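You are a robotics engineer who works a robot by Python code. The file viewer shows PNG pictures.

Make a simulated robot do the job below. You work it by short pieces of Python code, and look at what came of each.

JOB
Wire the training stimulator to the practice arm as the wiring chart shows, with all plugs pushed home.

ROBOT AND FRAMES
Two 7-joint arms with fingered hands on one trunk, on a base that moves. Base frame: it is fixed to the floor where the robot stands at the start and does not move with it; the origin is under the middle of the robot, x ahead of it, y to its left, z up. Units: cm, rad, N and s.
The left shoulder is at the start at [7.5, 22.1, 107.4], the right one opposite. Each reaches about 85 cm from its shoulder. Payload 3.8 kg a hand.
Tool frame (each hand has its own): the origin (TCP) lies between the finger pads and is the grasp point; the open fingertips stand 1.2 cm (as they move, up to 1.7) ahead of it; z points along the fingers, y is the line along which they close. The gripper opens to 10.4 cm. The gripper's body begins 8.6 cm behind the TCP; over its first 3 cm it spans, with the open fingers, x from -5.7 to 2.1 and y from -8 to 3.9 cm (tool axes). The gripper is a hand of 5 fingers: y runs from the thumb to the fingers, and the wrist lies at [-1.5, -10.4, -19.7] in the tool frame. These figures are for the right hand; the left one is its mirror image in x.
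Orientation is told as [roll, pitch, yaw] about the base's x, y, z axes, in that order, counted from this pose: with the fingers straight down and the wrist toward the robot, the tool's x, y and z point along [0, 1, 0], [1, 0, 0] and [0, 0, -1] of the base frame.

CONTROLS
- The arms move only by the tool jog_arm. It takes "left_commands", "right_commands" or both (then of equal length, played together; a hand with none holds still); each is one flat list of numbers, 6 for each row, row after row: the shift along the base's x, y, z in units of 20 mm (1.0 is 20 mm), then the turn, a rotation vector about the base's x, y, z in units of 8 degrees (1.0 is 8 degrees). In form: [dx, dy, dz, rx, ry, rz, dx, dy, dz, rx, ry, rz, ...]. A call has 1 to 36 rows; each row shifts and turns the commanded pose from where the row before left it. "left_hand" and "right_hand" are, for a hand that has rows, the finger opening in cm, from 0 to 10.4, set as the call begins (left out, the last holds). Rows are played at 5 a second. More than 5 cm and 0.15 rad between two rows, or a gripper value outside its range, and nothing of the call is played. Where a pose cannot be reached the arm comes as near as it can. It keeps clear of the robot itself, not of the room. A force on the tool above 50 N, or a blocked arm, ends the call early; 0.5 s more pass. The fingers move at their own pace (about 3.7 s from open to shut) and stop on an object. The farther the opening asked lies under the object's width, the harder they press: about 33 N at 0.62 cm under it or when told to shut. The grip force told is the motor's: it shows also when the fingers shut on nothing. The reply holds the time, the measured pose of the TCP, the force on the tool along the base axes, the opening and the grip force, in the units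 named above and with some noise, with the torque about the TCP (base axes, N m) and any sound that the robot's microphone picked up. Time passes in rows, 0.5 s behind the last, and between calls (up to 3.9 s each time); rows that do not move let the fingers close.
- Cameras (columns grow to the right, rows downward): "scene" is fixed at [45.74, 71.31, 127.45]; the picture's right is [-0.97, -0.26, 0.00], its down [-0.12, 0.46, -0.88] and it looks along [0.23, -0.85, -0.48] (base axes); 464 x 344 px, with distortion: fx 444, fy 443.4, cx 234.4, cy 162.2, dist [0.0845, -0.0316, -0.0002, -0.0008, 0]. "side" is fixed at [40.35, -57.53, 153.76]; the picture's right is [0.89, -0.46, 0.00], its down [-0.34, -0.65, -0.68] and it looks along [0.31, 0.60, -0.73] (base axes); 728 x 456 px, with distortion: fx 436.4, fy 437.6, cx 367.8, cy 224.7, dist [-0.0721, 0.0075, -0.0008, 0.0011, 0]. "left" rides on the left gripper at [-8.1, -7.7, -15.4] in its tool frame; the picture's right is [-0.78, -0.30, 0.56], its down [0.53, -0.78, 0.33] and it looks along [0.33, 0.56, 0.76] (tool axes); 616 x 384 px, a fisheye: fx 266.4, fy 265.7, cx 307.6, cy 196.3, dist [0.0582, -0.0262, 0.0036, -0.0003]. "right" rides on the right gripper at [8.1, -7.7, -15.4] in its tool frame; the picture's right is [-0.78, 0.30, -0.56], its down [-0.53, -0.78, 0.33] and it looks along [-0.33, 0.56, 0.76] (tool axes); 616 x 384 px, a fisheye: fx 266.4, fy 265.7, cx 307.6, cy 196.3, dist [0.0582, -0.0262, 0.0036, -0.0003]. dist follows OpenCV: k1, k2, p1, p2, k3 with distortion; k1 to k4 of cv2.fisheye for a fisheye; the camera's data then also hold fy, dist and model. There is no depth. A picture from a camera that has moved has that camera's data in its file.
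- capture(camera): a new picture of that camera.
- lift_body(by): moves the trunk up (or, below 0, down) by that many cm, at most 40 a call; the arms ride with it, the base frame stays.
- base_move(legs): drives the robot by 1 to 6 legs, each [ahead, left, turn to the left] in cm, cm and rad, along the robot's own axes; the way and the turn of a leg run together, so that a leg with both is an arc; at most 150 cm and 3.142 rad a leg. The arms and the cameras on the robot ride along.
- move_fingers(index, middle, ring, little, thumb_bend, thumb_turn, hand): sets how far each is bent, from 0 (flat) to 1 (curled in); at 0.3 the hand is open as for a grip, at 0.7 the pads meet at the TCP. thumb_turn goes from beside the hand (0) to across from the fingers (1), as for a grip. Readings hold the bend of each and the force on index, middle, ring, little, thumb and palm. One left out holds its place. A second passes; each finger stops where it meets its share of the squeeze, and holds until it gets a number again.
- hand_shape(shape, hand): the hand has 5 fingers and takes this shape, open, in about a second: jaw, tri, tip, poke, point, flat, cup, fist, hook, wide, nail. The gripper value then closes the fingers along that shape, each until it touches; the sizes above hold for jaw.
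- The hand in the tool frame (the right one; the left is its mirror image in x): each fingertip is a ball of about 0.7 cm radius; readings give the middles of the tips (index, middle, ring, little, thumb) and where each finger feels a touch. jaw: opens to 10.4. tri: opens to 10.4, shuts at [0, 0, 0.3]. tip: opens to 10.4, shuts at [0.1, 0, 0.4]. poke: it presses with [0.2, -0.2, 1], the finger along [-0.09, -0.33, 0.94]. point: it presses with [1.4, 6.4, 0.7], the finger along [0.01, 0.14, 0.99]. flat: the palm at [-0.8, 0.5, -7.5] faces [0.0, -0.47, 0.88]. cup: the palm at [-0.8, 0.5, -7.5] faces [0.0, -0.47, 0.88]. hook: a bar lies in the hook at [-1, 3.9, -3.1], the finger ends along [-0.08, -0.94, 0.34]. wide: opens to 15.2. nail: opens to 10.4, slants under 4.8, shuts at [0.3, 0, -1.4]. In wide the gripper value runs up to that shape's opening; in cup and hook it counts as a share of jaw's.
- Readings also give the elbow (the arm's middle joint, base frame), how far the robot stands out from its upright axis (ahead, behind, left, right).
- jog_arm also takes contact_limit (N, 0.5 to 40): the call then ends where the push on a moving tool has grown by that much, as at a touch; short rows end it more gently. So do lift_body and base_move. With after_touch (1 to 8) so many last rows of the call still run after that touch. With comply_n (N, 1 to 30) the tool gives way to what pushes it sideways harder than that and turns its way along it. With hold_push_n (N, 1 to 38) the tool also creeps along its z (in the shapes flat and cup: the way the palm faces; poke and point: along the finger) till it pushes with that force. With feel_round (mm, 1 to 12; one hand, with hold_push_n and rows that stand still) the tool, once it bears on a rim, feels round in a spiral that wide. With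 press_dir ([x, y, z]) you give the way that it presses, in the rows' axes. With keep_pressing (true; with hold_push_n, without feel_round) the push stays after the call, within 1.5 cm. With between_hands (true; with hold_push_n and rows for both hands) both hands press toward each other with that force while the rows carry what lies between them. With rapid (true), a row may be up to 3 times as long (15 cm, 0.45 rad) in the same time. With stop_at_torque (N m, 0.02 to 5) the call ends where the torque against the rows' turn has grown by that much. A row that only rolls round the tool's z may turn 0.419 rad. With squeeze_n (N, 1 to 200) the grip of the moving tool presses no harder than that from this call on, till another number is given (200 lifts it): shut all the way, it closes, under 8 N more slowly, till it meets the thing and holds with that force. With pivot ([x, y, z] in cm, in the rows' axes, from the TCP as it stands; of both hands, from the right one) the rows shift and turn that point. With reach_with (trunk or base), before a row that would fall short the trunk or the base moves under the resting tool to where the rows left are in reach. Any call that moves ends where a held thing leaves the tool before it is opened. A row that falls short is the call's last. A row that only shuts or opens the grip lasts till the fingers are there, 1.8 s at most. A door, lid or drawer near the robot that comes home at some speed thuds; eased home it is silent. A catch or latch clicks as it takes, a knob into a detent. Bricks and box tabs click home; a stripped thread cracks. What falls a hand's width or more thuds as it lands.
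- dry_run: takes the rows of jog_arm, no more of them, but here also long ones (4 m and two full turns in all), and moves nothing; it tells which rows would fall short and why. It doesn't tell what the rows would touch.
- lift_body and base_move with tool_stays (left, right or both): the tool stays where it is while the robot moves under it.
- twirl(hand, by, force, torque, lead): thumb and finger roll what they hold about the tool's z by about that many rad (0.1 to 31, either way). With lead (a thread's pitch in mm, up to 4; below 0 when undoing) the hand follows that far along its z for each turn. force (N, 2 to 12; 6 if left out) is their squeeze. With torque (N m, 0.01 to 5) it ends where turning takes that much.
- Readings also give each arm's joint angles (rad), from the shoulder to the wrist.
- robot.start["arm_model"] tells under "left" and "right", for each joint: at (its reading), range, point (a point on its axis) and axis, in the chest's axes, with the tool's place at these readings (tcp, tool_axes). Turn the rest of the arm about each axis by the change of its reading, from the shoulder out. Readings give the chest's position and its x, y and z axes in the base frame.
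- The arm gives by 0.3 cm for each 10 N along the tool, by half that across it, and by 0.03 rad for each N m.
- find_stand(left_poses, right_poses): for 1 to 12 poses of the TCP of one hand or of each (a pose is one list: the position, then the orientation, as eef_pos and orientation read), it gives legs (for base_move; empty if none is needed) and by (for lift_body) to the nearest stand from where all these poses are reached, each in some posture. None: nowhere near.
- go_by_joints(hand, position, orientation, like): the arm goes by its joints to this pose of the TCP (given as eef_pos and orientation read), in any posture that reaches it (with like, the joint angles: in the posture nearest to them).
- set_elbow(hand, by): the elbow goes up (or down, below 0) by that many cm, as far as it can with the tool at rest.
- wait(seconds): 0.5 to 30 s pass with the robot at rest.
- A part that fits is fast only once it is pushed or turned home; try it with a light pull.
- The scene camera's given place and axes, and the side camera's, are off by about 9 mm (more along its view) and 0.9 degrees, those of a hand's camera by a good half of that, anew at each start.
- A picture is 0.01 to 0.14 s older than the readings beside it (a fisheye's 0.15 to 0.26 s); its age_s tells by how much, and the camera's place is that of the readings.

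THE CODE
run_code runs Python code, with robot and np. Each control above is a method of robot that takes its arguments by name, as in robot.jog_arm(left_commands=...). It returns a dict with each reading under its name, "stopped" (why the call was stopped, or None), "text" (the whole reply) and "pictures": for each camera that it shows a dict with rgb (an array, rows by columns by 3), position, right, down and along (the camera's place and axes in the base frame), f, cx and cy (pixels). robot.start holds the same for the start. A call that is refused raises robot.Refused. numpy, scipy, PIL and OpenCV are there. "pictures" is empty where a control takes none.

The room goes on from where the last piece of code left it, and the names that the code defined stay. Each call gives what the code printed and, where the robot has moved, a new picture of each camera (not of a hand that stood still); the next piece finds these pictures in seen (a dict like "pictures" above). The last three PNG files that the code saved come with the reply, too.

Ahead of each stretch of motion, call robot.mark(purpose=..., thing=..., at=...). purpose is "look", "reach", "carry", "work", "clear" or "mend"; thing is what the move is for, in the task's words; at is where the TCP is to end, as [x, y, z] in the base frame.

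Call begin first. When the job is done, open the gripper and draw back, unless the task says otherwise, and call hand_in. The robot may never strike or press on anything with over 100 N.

Request:
begin()

```text
The code runs in /workdir/runs/start0.
time: 0.0
left_eef_pos: [49.37, 15.14, 105.56]
left_orientation: [0.001, 0.0, 0.0]
left_contact_force: [0.0, 0.8, -0.1]
left_wrist_torque: [0.0, -0.02, 0.0]
left_opening: 10.36
left_finger_force: 0.0
left_shape: jaw
left_bend: [0.3, 0.3, 0.3, 0.3, 0.3, 0.97]
left_finger forces: [0.1, 0.0, 0.0, 0.1, 0.1, 0.1]
left_fingertips: [[-0.51, 5.81, 0.26], [1.09, 5.84, 0.41], [2.77, 6.0, -0.01], [4.33, 5.73, -1.95], [0.02, -5.94, 0.22]]
left_joint angles: [1.525, 0.707, -0.677, 2.08, 1.044, -2.011, 0.944]
left_elbow: [30.59, 39.43, 103.29]
right_eef_pos: [43.23, -21.78, 110.41]
right_orientation: [0.0, 0.0, 0.001]
right_contact_force: [0.2, 0.2, -1.2]
right_wrist_torque: [-0.03, 0.03, 0.02]
right_opening: 10.35
right_finger_force: 0.1
right_shape: jaw
right_bend: [0.3, 0.3, 0.3, 0.3, 0.3, 0.97]
right_finger forces: [0.0, 0.1, 0.0, 0.0, 0.0, 0.1]
right_fingertips: [[0.55, 5.74, 0.27], [-1.03, 5.91, 0.39], [-2.85, 5.91, 0.02], [-4.27, 5.68, -1.83], [0.05, -5.92, 0.21]]
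right_joint angles: [0.204, 2.101, 0.667, 2.18, 1.873, -1.283, 0.899]
right_elbow: [10.07, -46.43, 123.51]
trunk travel left (down, up): [-16.0, 29.6]
robot x, y, heading: [0.32, 0.29, 0.001]
stands out: [57.0, 31.6, 47.4, 54.2]
chest position: [3.51, -0.01, 108.31]
chest axes: [[0.9738, 0.0, -0.2274], [0.0, 1.0, 0.0], [0.2274, 0.0, 0.9738]]
at 0 s; pictures: scene, right, left, side
```

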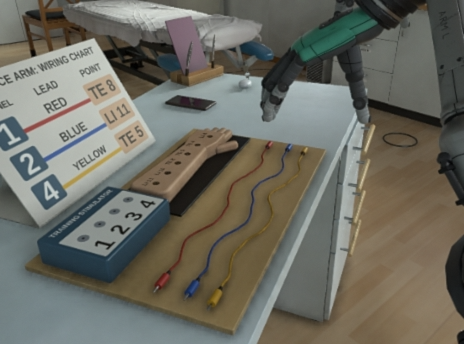

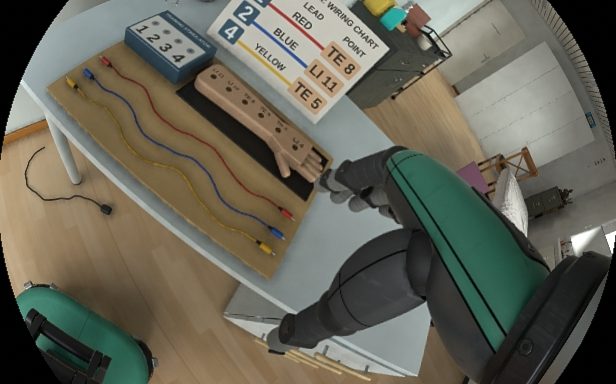

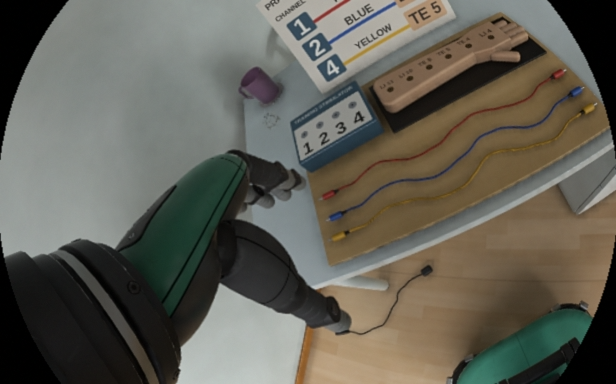

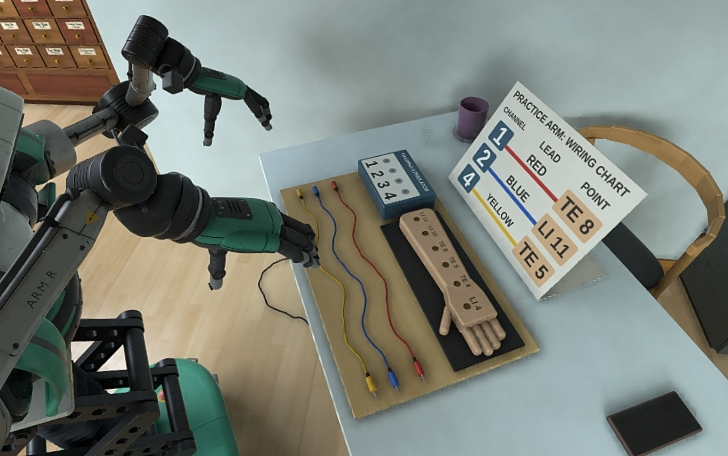

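```python
import cv2, os
from PIL import Image
S=robot.start
print(S.keys())
P=S['pictures']
for k,v in P.items():
    print(k,{a:(b if a!='rgb' else b.shape) for a,b in v.items()})
def crop(p,box,s,name):
    im=Image.fromarray(p['rgb'] if isinstance(p,dict) else p).crop(box)
    im=im.resize((int(im.width*s),int(im.height*s)),Image.LANCZOS); im.save(name)
crop(P['side'],(270,130,560,430),4,'a.png')
crop(P['left'],(280,0,616,280),4,'b.png')
crop(P['right'],(40,0,360,290),4,'c.png')
print(S['arm_model'])
```

```text
dict_keys(['stopped', 'text', 'time', 'left_eef_pos', 'left_orientation', 'left_contact_force', 'left_wrist_torque', 'left_opening', 'left_finger_force', 'left_shape', 'left_bend', 'left_finger forces', 'left_fingertips', 'left_joint angles', 'left_elbow', 'right_eef_pos', 'right_orientation', 'right_contact_force', 'right_wrist_torque', 'right_opening', 'right_finger_force', 'right_shape', 'right_bend', 'right_finger forces', 'right_fingertips', 'right_joint angles', 'right_elbow', 'trunk travel left (down, up)', 'robot x, y, heading', 'stands out', 'chest position', 'chest axes', 'pictures', 'arm_model'])
scene {'position': array([ 45.74,  71.31, 127.45]), 'right': array([-0.9656, -0.2599,  0.    ]), 'down': array([-0.124 ,  0.4607, -0.8788]), 'along': array([ 0.2284, -0.8486, -0.4771]), 'f': 444.0, 'cx': 234.4, 'cy': 162.2, 'fy': 443.4, 'dist': array([ 0.0845, -0.0316, -0.0002, -0.0008,  0.    ]), 'model': 'radial', 'age_s': 0.087, 'rgb': (344, 464, 3)}
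right {'position': array([ 35.59, -13.7 , 125.85]), 'right': array([ 0.2966, -0.7755,  0.5573]), 'down': array([-0.7769, -0.5354, -0.3315]), 'along': array([ 0.5554, -0.3347, -0.7613]), 'f': 266.4, 'cx': 307.6, 'cy': 196.3, 'fy': 265.7, 'dist': array([ 0.0582, -0.0262,  0.0036, -0.0003]), 'model': 'fisheye', 'age_s': 0.209, 'rgb': (384, 616, 3)}
left {'position': array([ 41.63,   7.04, 120.94]), 'right': array([-0.2959, -0.7763, -0.5566]), 'down': array([-0.7771,  0.5345, -0.3321]), 'along': array([ 0.5554,  0.3344, -0.7614]), 'f': 266.4, 'cx': 307.6, 'cy': 196.3, 'fy': 265.7, 'dist': array([ 0.0582, -0.0262,  0.0036, -0.0003]), 'model': 'fisheye', 'age_s': 0.231, 'rgb': (384, 616, 3)}
side {'position': array([ 40.35, -57.53, 153.76]), 'right': array([ 0.887 , -0.4618,  0.    ]), 'down': array([-0.339 , -0.6512, -0.679 ]), 'along': array([ 0.3136,  0.6022, -0.7342]), 'f': 436.4, 'cx': 367.8, 'cy': 224.7, 'fy': 437.6, 'dist': array([-0.0721,  0.0075, -0.0008,  0.0011,  0.    ]), 'model': 'radial', 'age_s': 0.056, 'rgb': (456, 728, 3)}
{'left': {'at': [1.52594, 0.70721, -0.67736, 2.08078, 1.04388, -2.0101, 0.94387], 'range': [[-1.15192, 2.96706], [-0.40143, 2.56563], [-2.56563, 2.56563], [0.03491, 2.51327], [-2.86234, 2.86234], [-2.00713, 2.00713], [-3.00197, 3.00197]], 'point': [[3.97, 15.21, 0.02], [3.97, 22.11, 0.02], [10.62, 27.8, -0.28], [27.45, 39.68, 1.28], [30.2, 32.97, 9.43], [30.52, 16.63, 24.6], [34.74, 16.63, 21.07]], 'axis': [[0.0, -1.0, 0.0], [0.0445, 0.0, 0.999], [-0.7594, -0.6497, 0.0338], [0.4779, -0.5924, -0.6486], [-0.0145, 0.733, -0.6801], [-0.5187, -0.587, -0.6215], [-0.7675, -0.0006, 0.6411]], 'slides': [False, False, False, False, False, False, False], 'tcp': [45.17, 15.14, 7.76], 'tool_axes': [[-0.0007, 1.0, 0.0], [0.9739, 0.0007, 0.2271], [0.2271,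 0.0002, -0.9739]]}, 'right': {'at': [0.2042, 2.10103, 0.66706, 2.17992, 1.87239, -1.28264, 0.8985], 'range': [[-1.15192, 2.96706], [-0.40143, 2.56563], [-2.56563, 2.56563], [0.03491, 2.51327], [-2.86234, 2.86234], [-2.00713, 2.00713], [-3.00197, 3.00197]], 'point': [[3.97, -15.21, 0.02], [3.97, -22.11, 0.02], [3.07, -29.67, 4.36], [2.92, -46.38, 16.5], [10.1, -40.07, 21.75], [23.5, -23.34, 27.91], [27.72, -23.34, 24.39]], 'axis': [[0.0, -1.0, 0.0], [-0.9792, 0.0, -0.2031], [-0.1027, -0.8627, 0.4951], [-0.7434, 0.3973, 0.5381], [0.6008, 0.7502, 0.2762], [0.5014, -0.6227, 0.6006], [0.7676, -0.0001, -0.6409]], 'slides': [False, False, False, False, False, False, False], 'tcp': [38.15, -21.84, 11.08], 'tool_axes': [[0.0, 1.0, -0.0001], [0.9738, 0.0, 0.2273], [0.2273, -0.0001, -0.9738]]}}
at 0 s; pictures: a.png, b.png, c.png
```

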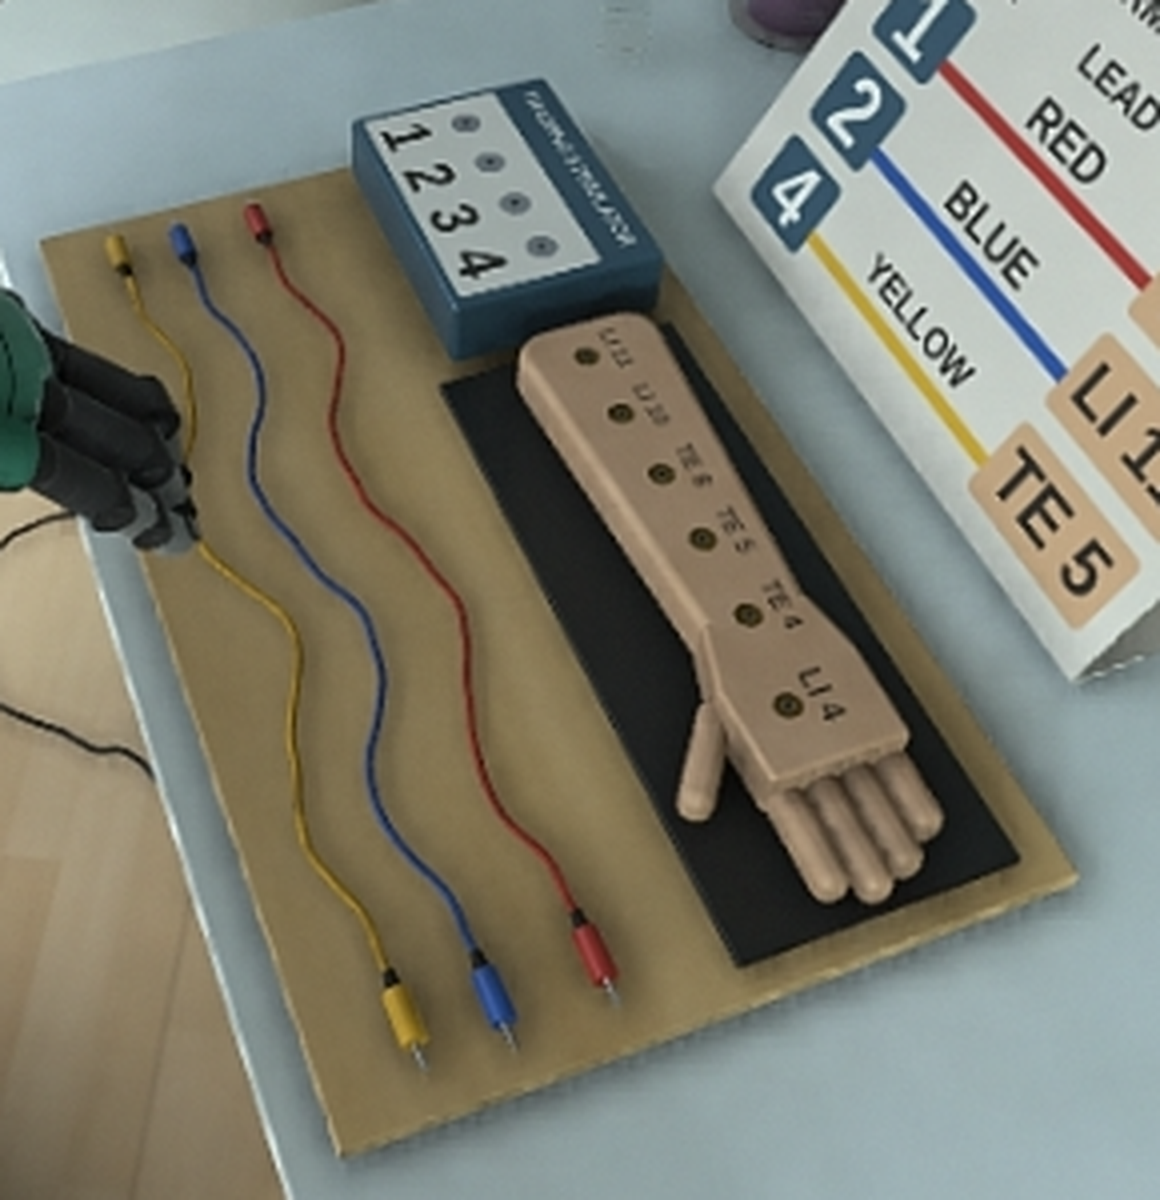

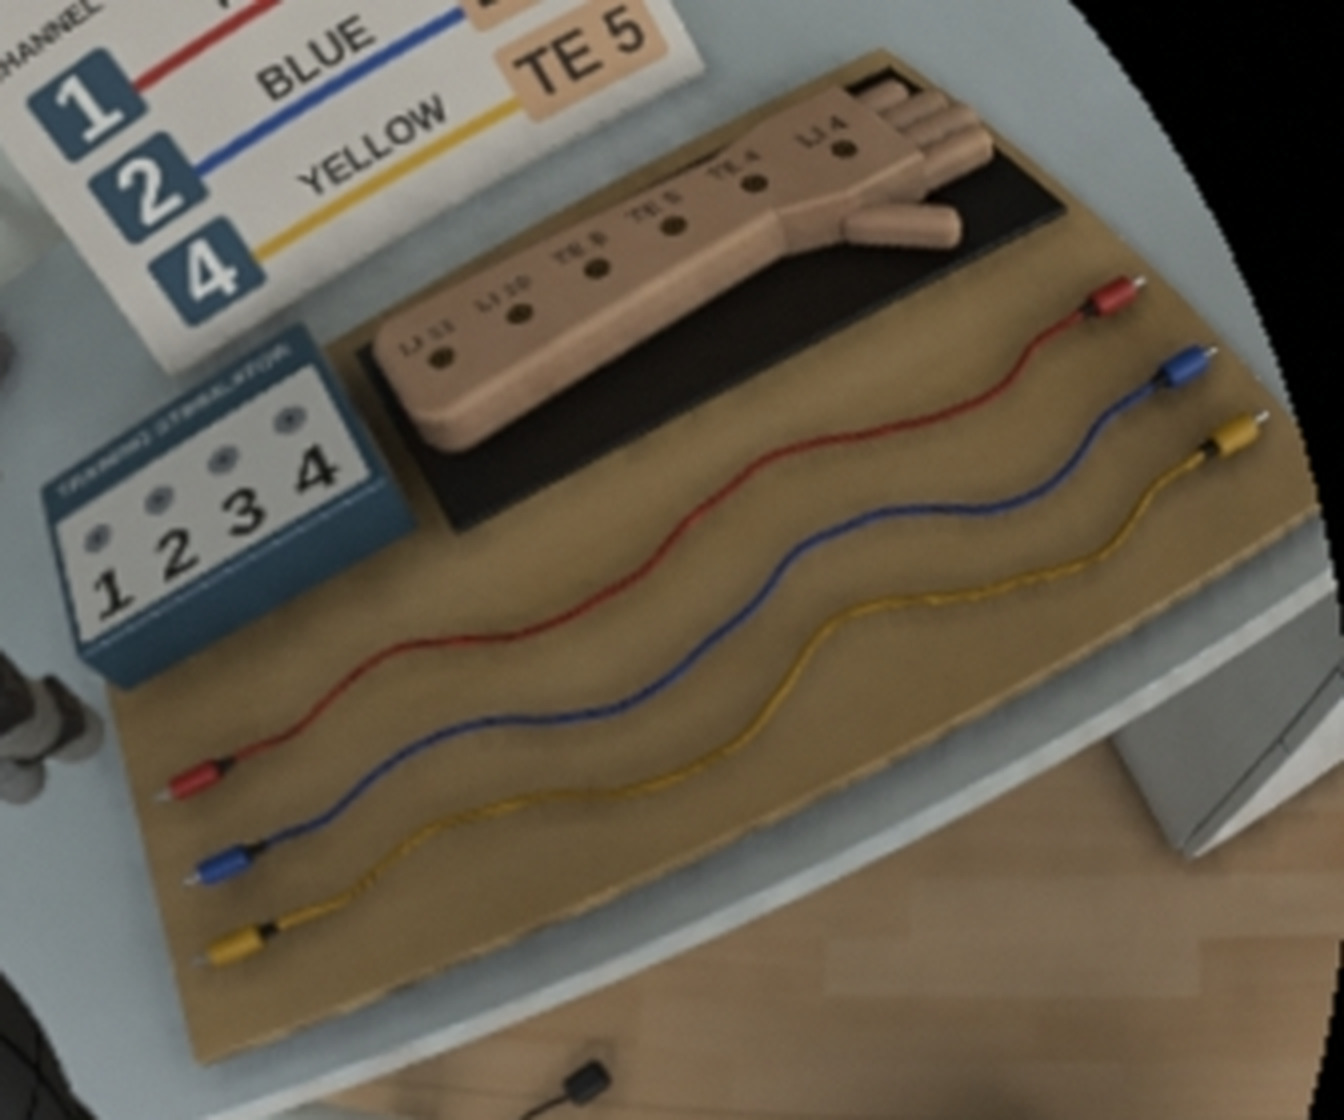

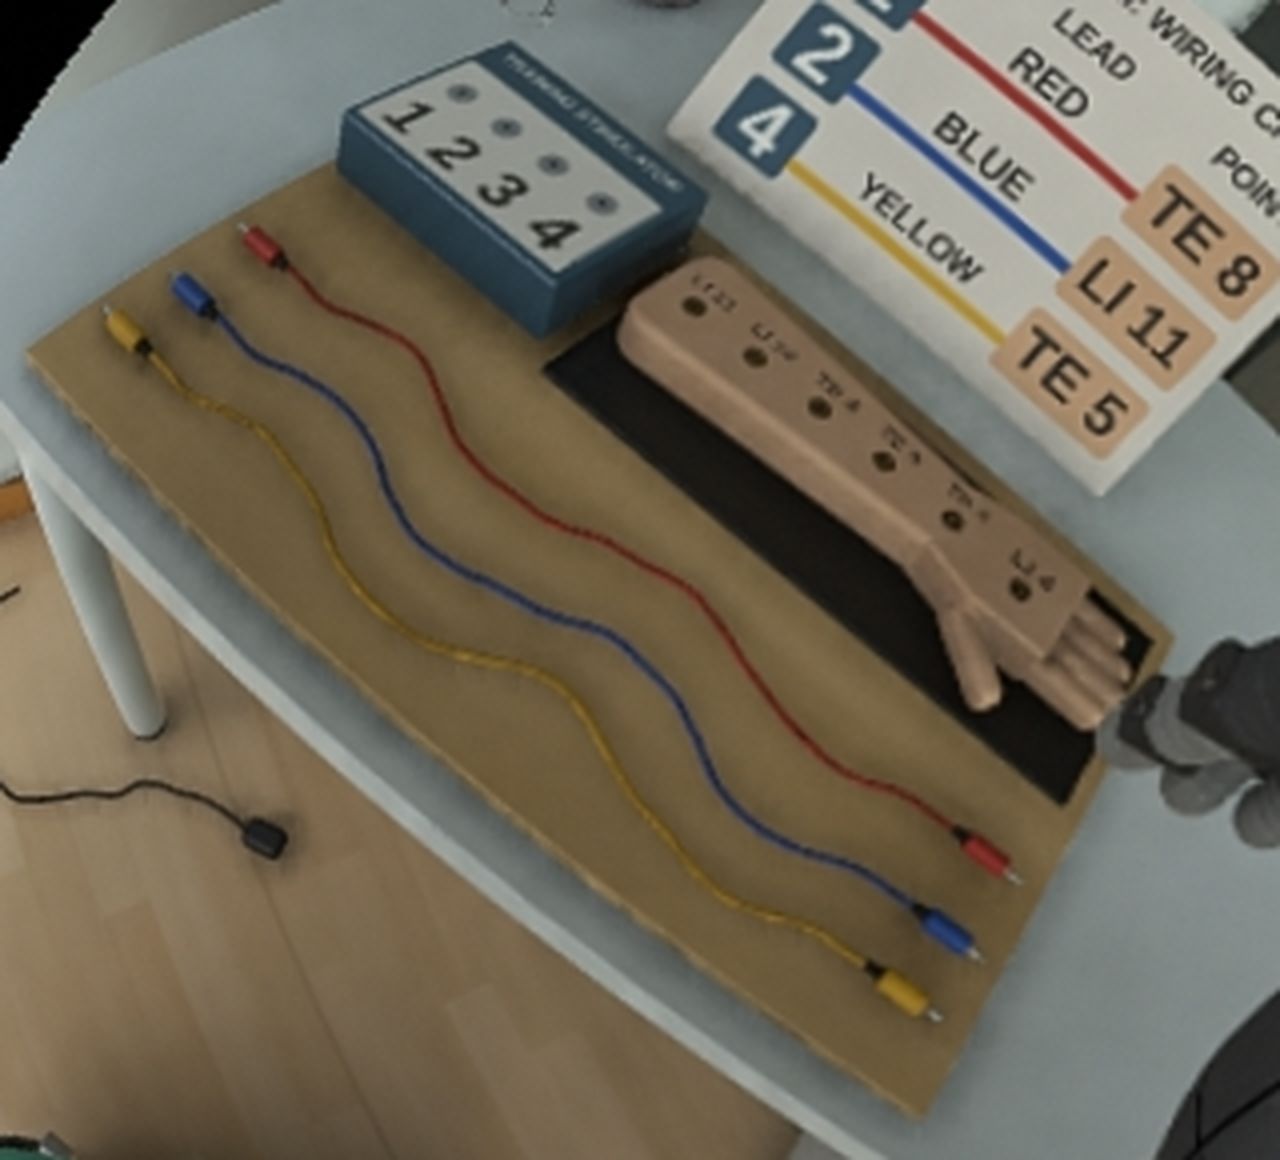

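```python
def cap(cam,n=6):
    ims=[];
    for i in range(n):
        r=robot.capture(camera=cam); p=r['pictures'][cam]; ims.append(p['rgb'].astype(np.float32))
    p=dict(p); p['rgb']=np.clip(np.mean(ims,0),0,255).astype(np.uint8); p['_r']={k:v for k,v in r.items() if k!='pictures'}
    return p
A0={c:cap(c,8) for c in ['scene','side','left','right']}
print(A0['left']['_r'])
for c in A0: print(A0[c]['position'],A0[c]['along'])
def zoom(p,box,s,name=None,step=10,marks=None):
    im=(p['rgb'] if isinstance(p,dict) else p)
    x0,y0,x1,y1=[int(v) for v in box]
    M=np.array([[s,0,-(x0-0.5)*s-0.5],[0,s,-(y0-0.5)*s-0.5]],float)
    o=cv2.warpAffine(im,M,(int((x1-x0)*s),int((y1-y0)*s)),flags=cv2.INTER_CUBIC)
    o=np.ascontiguousarray(o)
    f=lambda x,y:(int(round((x-x0+0.5)*s-0.5)),int(round((y-y0+0.5)*s-0.5)))
    if step:
        for x in range((x0//step+1)*step,x1,step):
            X=f(x,0)[0]; cv2.line(o,(X,0),(X,8),(255,255,0),1); cv2.putText(o,str(x),(X-12,20),0,0.38,(255,255,0),1)
        for y in range((y0//step+1)*step,y1,step):
            Y=f(0,y)[1]; cv2.line(o,(0,Y),(8,Y),(255,255,0),1); cv2.putText(o,str(y),(10,Y+4),0,0.38,(255,255,0),1)
    if marks is not None:
        for m in marks:
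            if np.all(np.isfinite(m)) and abs(m[0])<3000 and abs(m[1])<3000: cv2.drawMarker(o,f(m[0],m[1]),(0,255,0),cv2.MARKER_CROSS,9,1)
    if name: Image.fromarray(o).save(name)
    return o
zoom(A0['scene'],(20,115,335,340),4.5,'a.png')
zoom(A0['side'],(395,200,505,330),9,'b.png')
zoom(A0['left'],(365,10,525,120),8,'c.png')
```

```text
{'stopped': None, 'text': 'taken', 'taken': ''}
[ 45.74  71.31 127.45] [ 0.2284 -0.8486 -0.4771]
[ 40.35 -57.53 153.76] [ 0.3136  0.6022 -0.7342]
[ 41.63   7.04 120.94] [ 0.5554  0.3344 -0.7614]
[ 35.59 -13.7  125.85] [ 0.5554 -0.3347 -0.7613]
at 0 s; pictures: a.png, b.png, c.png
```

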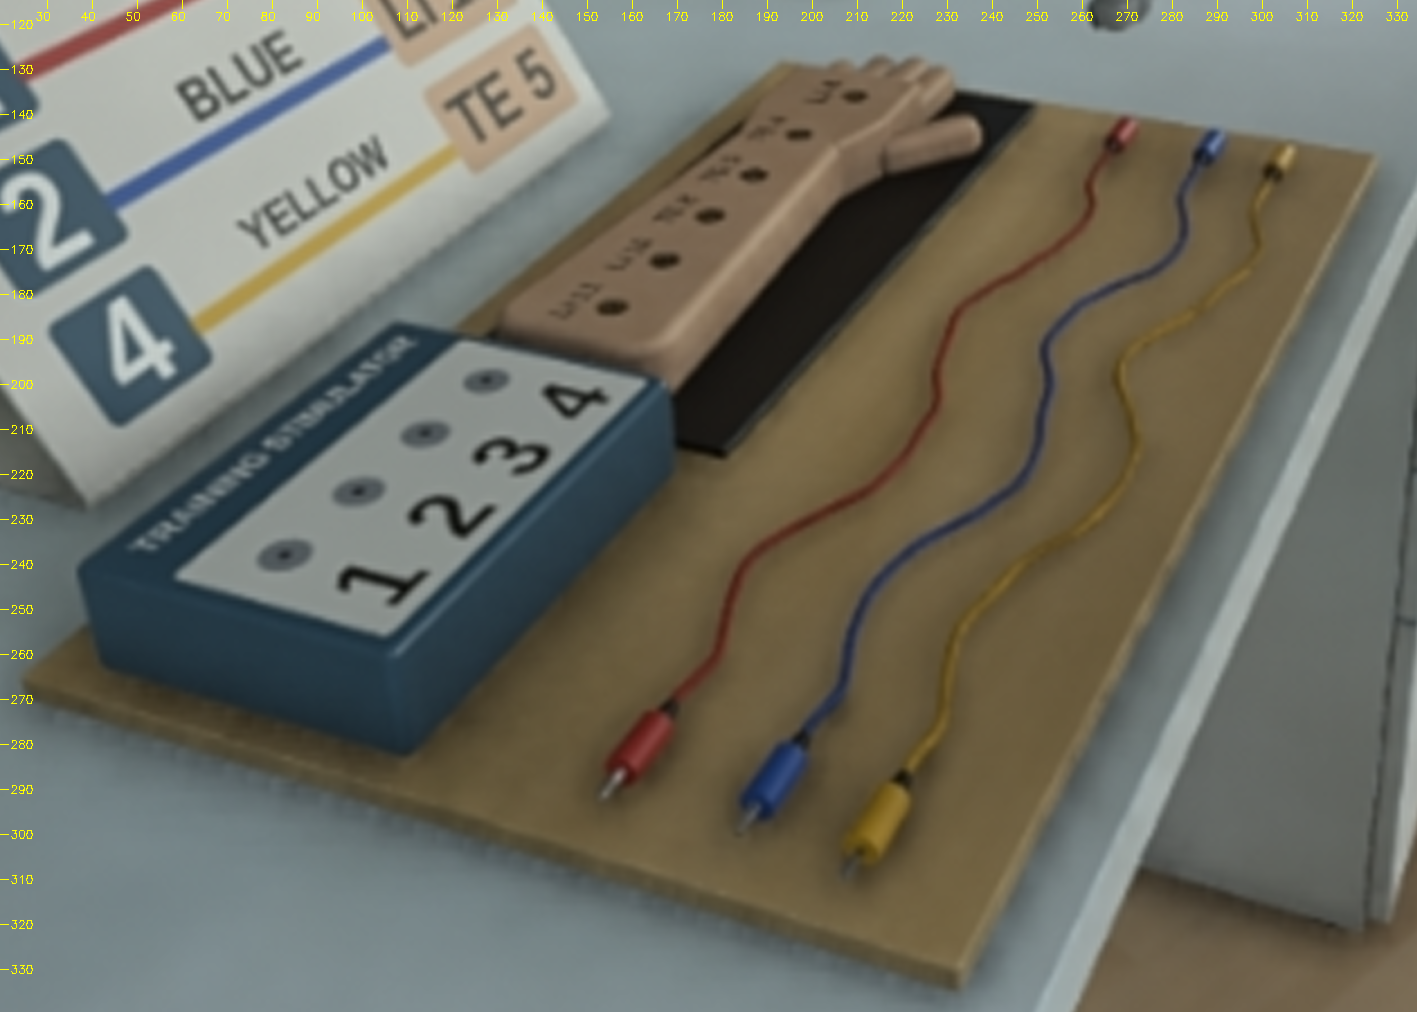

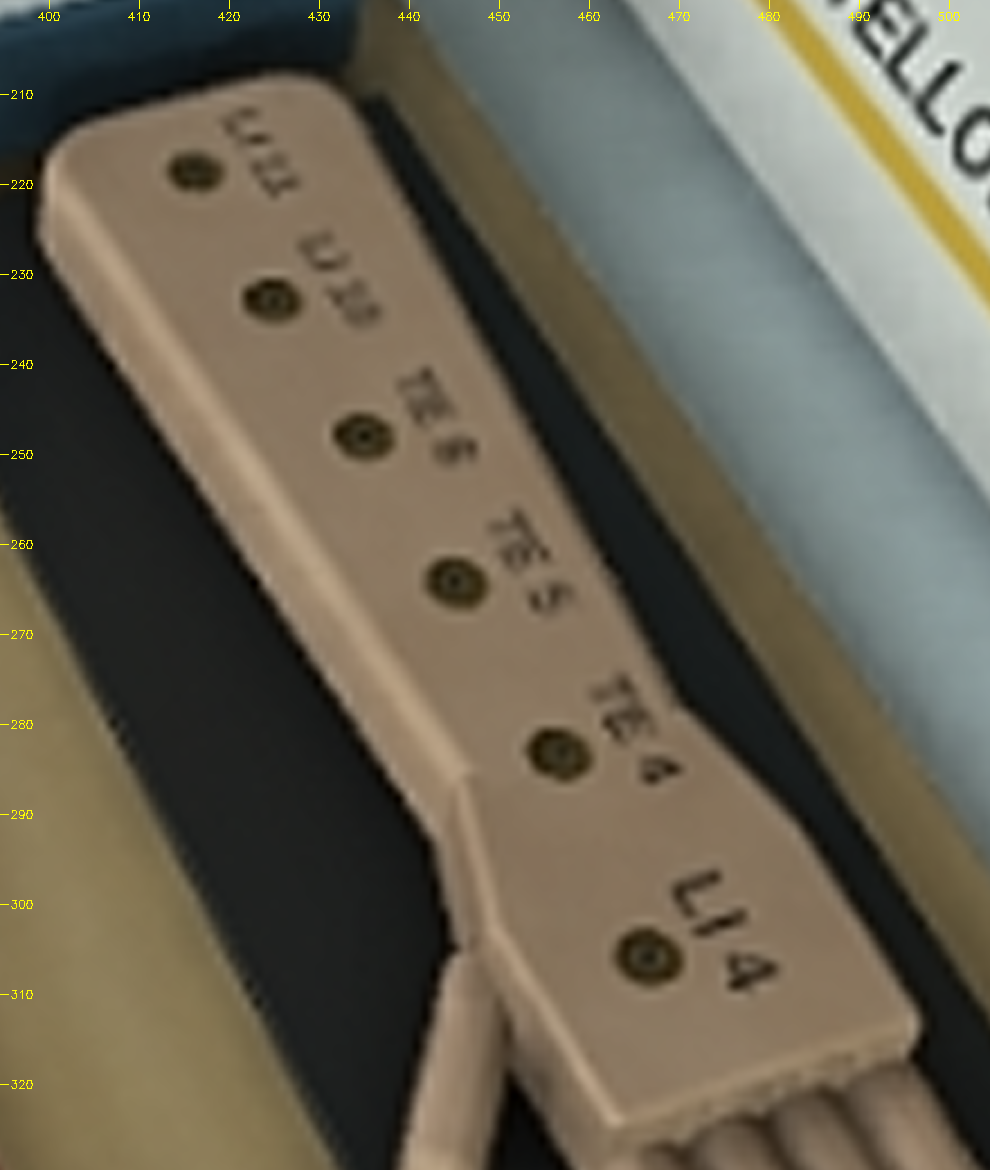

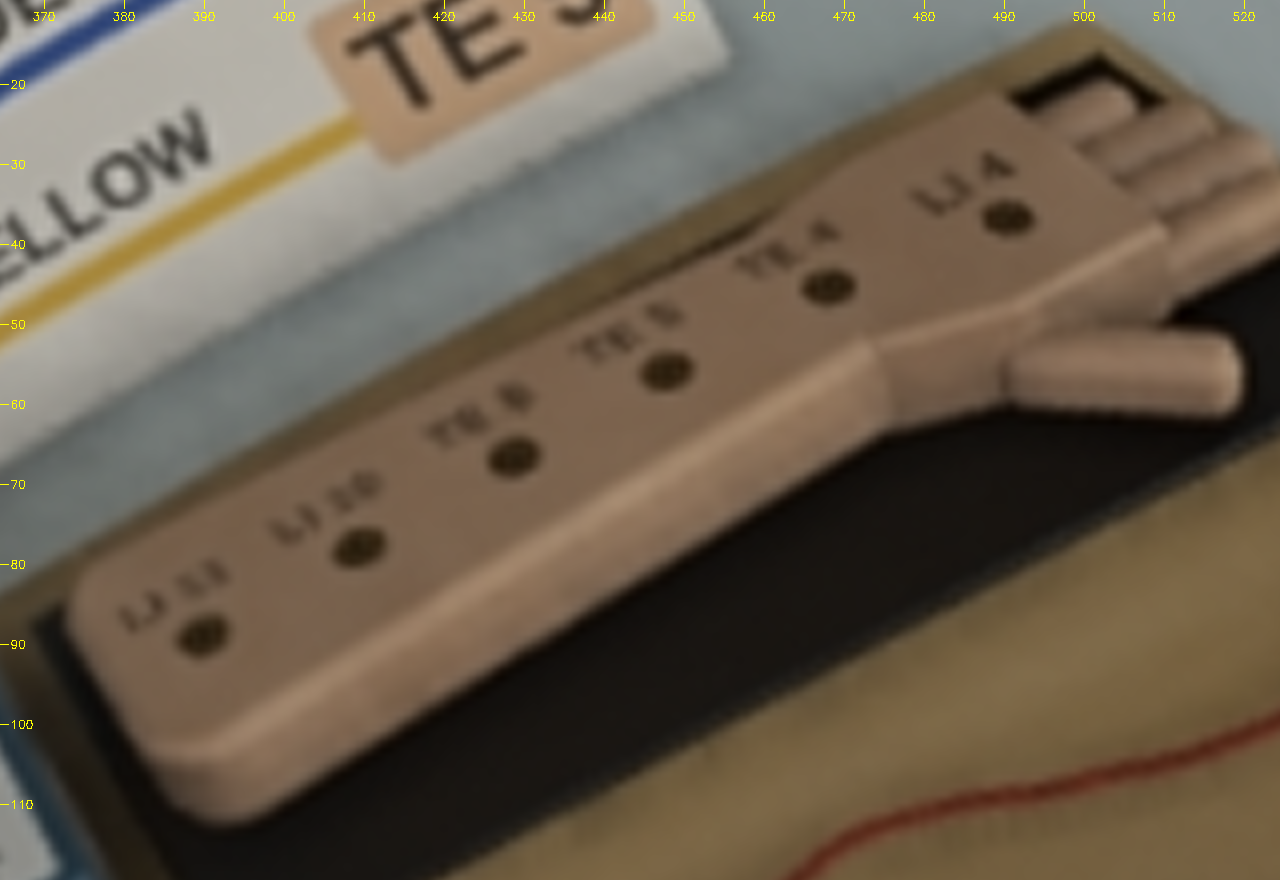

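```python
from scipy.spatial.transform import Rotation as Rot
from scipy.optimize import least_squares
np.set_printoptions(precision=3,suppress=True,linewidth=170)
def camR(p):
    R=np.array([p['right'],p['down'],p['along']],float).T
    U,_,Vt=np.linalg.svd(R); return U@Vt
def projc(p,Xc):
    Xc=np.atleast_2d(Xc); d=p['dist']
    if p['model']=='fisheye':
        r=np.hypot(Xc[:,0],Xc[:,1]); th=np.arctan2(r,Xc[:,2])
        td=th*(1+d[0]*th**2+d[1]*th**4+d[2]*th**6+d[3]*th**8)
        x=td*Xc[:,0]/np.maximum(r,1e-9); y=td*Xc[:,1]/np.maximum(r,1e-9)
    else:
        a=Xc[:,0]/Xc[:,2]; b=Xc[:,1]/Xc[:,2]; r2=a*a+b*b
        k=1+d[0]*r2+d[1]*r2**2+d[4]*r2**3
        x=a*k+2*d[2]*a*b+d[3]*(r2+2*a*a); y=b*k+d[2]*(r2+2*b*b)+2*d[3]*a*b
    return np.stack([p['f']*x+p['cx'],p['fy']*y+p['cy']],1)
CORR={c:np.zeros(6) for c in ['scene','side','left','right']}
def campose(p,cam,corr=None):
    c=CORR[cam] if corr is None else corr
    R=camR(p); return np.array(p['position'])+R@c[:3], R@Rot.from_rotvec(c[3:]).as_matrix()
def proj(p,cam,X,corr=None):
    t,R=campose(p,cam,corr); return projc(p,(np.atleast_2d(X)-t)@R)
def ray(p,cam,uv,corr=None):
    K=np.array([[p['f'],0,p['cx']],[0,p['fy'],p['cy']],[0,0,1]])
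    if p['model']=='fisheye':
        x=(uv[0]-p['cx'])/p['f']; y=(uv[1]-p['cy'])/p['fy']; td=np.hypot(x,y); th=td; d=p['dist']
        for i in range(30): th=td/(1+d[0]*th**2+d[1]*th**4+d[2]*th**6+d[3]*th**8)
        v=np.array([np.sin(th)*x/td,np.sin(th)*y/td,np.cos(th)])
    else:
        q=cv2.undistortPoints(np.array([[uv]],float),K,np.array(p['dist'],float))[0,0]; v=np.array([q[0],q[1],1]); v/=np.linalg.norm(v)
    t,R=campose(p,cam,corr); return t,R@v
def tri(rays):
    A=np.zeros((3,3)); b=np.zeros(3)
    for t,v in rays:
        M=np.eye(3)-np.outer(v,v); A+=M; b+=M@t
    X=np.linalg.solve(A,b)
    return X,[np.linalg.norm(np.cross(X-t,v)) for t,v in rays]
def onz(p,cam,uv,z):
    t,v=ray(p,cam,uv); return t+v*(z-t[2])/v[2]
def darkcen(p,uv,r=5.5,ry=None,it=3):
    g=p['rgb'].astype(float).mean(2); ry=ry or r
    u,v=uv
    Y,X=np.mgrid[0:g.shape[0],0:g.shape[1]]
    for i in range(it):
        d=np.hypot((X-u)/r,(Y-v)/ry); m=d<1
        bg=np.percentile(g[m],85); lo=np.percentile(g[m],20)
        w=np.clip((bg-g)/(bg-lo)-0.2,0,0.6)*m
        u=(w*X).sum()/w.sum(); v=(w*Y).sum()/w.sum()
    return np.array([u,v])
names=['c1','c2','c3','c4','LI11','LI10','TE8','TE5','TE4','LI4']
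g={'scene':[(20+x/4.5-.5,115+y/4.5-.5) for x,y in [(284,555),(358,491),(425,433),(486,380),(612,307),(664,260),(709,216),(754,175),(798,134),(855,96)]],
 'side':[(270+x/4-.5,130+y/4-.5) for x,y in [(466,123),(489,162),(515,203),(542,246),(587,356),(621,413),(661,474),(702,539),(748,615),(788,705)]],
 'left':[(280+x/4-.5,y/4-.5) for x,y in [(96,538),(159,499),(223,459),(289,419),(441,357),(519,313),(596,268),(673,225),(754,183),(844,148)]],
 'right':[(40+x/4-.5,y/4-.5) for x,y in [(462,92),(507,127),(553,163),(602,203),(694,306),(755,357),(820,407),(884,461),(953,519),(1020,589)]]}
OBS={}
for c in g:
    for n,uv in zip(names,g[c]):
        if c=='scene': q=darkcen(A0[c],uv,*( (8,5.5) if n[0]=='c' else (5,3.7)))
        else: q=darkcen(A0[c],uv,5.3,4.8) if n[0]=='c' else darkcen(A0[c],uv,4.8,4.5)
        OBS[(c,n)]=q
for n in names:
    X,e=tri([ray(A0[c],c,OBS[(c,n)]) for c in g]); print(n,X,np.round(e,2))
def sheet(tiles,cols,name):
    h=max(t.shape[0] for t in tiles); w=max(t.shape[1] for t in tiles)
    rows=(len(tiles)+cols-1)//cols
    o=np.zeros((rows*(h+4),cols*(w+4),3),np.uint8)
    for i,t in enumerate(tiles): o[(i//cols)*(h+4):(i//cols)*(h+4)+t.shape[0],(i%cols)*(w+4):(i%cols)*(w+4)+t.shape[1]]=t
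    Image.fromarray(o).save(name)
sheet([zoom(A0['scene'],(145,260,245,340),8),zoom(A0['left'],(300,185,400,275),8),zoom(A0['right'],(35,45,135,125),8),zoom(A0['side'],(270,165,370,225),8)],2,'a.png')
sheet([zoom(A0['scene'],(240,125,340,175),8),zoom(A0['left'],(530,45,616,135),8),zoom(A0['right'],(230,190,330,285),8),zoom(A0['side'],(345,345,445,425),8)],2,'b.png')
```

```text
c1 [85.712 20.396 80.944] [0.26 0.57 0.41 0.72]
c2 [85.162 16.194 80.947] [0.28 0.54 0.39 0.64]
c3 [84.64  11.99  80.945] [0.3  0.51 0.39 0.57]
c4 [84.109  7.792 80.953] [0.33 0.5  0.37 0.5 ]
LI11 [82.253 -0.685 79.987] [0.36 0.45 0.32 0.31]
LI10 [81.667 -5.421 79.967] [0.38 0.43 0.28 0.19]
TE8 [ 81.257 -10.245  79.976] [0.41 0.42 0.26 0.12]
TE5 [ 80.739 -15.082  79.982] [0.47 0.42 0.23 0.12]
TE4 [ 80.124 -20.31   79.978] [0.36 0.4  0.22 0.16]
LI4 [ 78.662 -25.737  80.028] [0.51 0.46 0.15 0.33]
at 0 s; pictures: a.png, b.png
```

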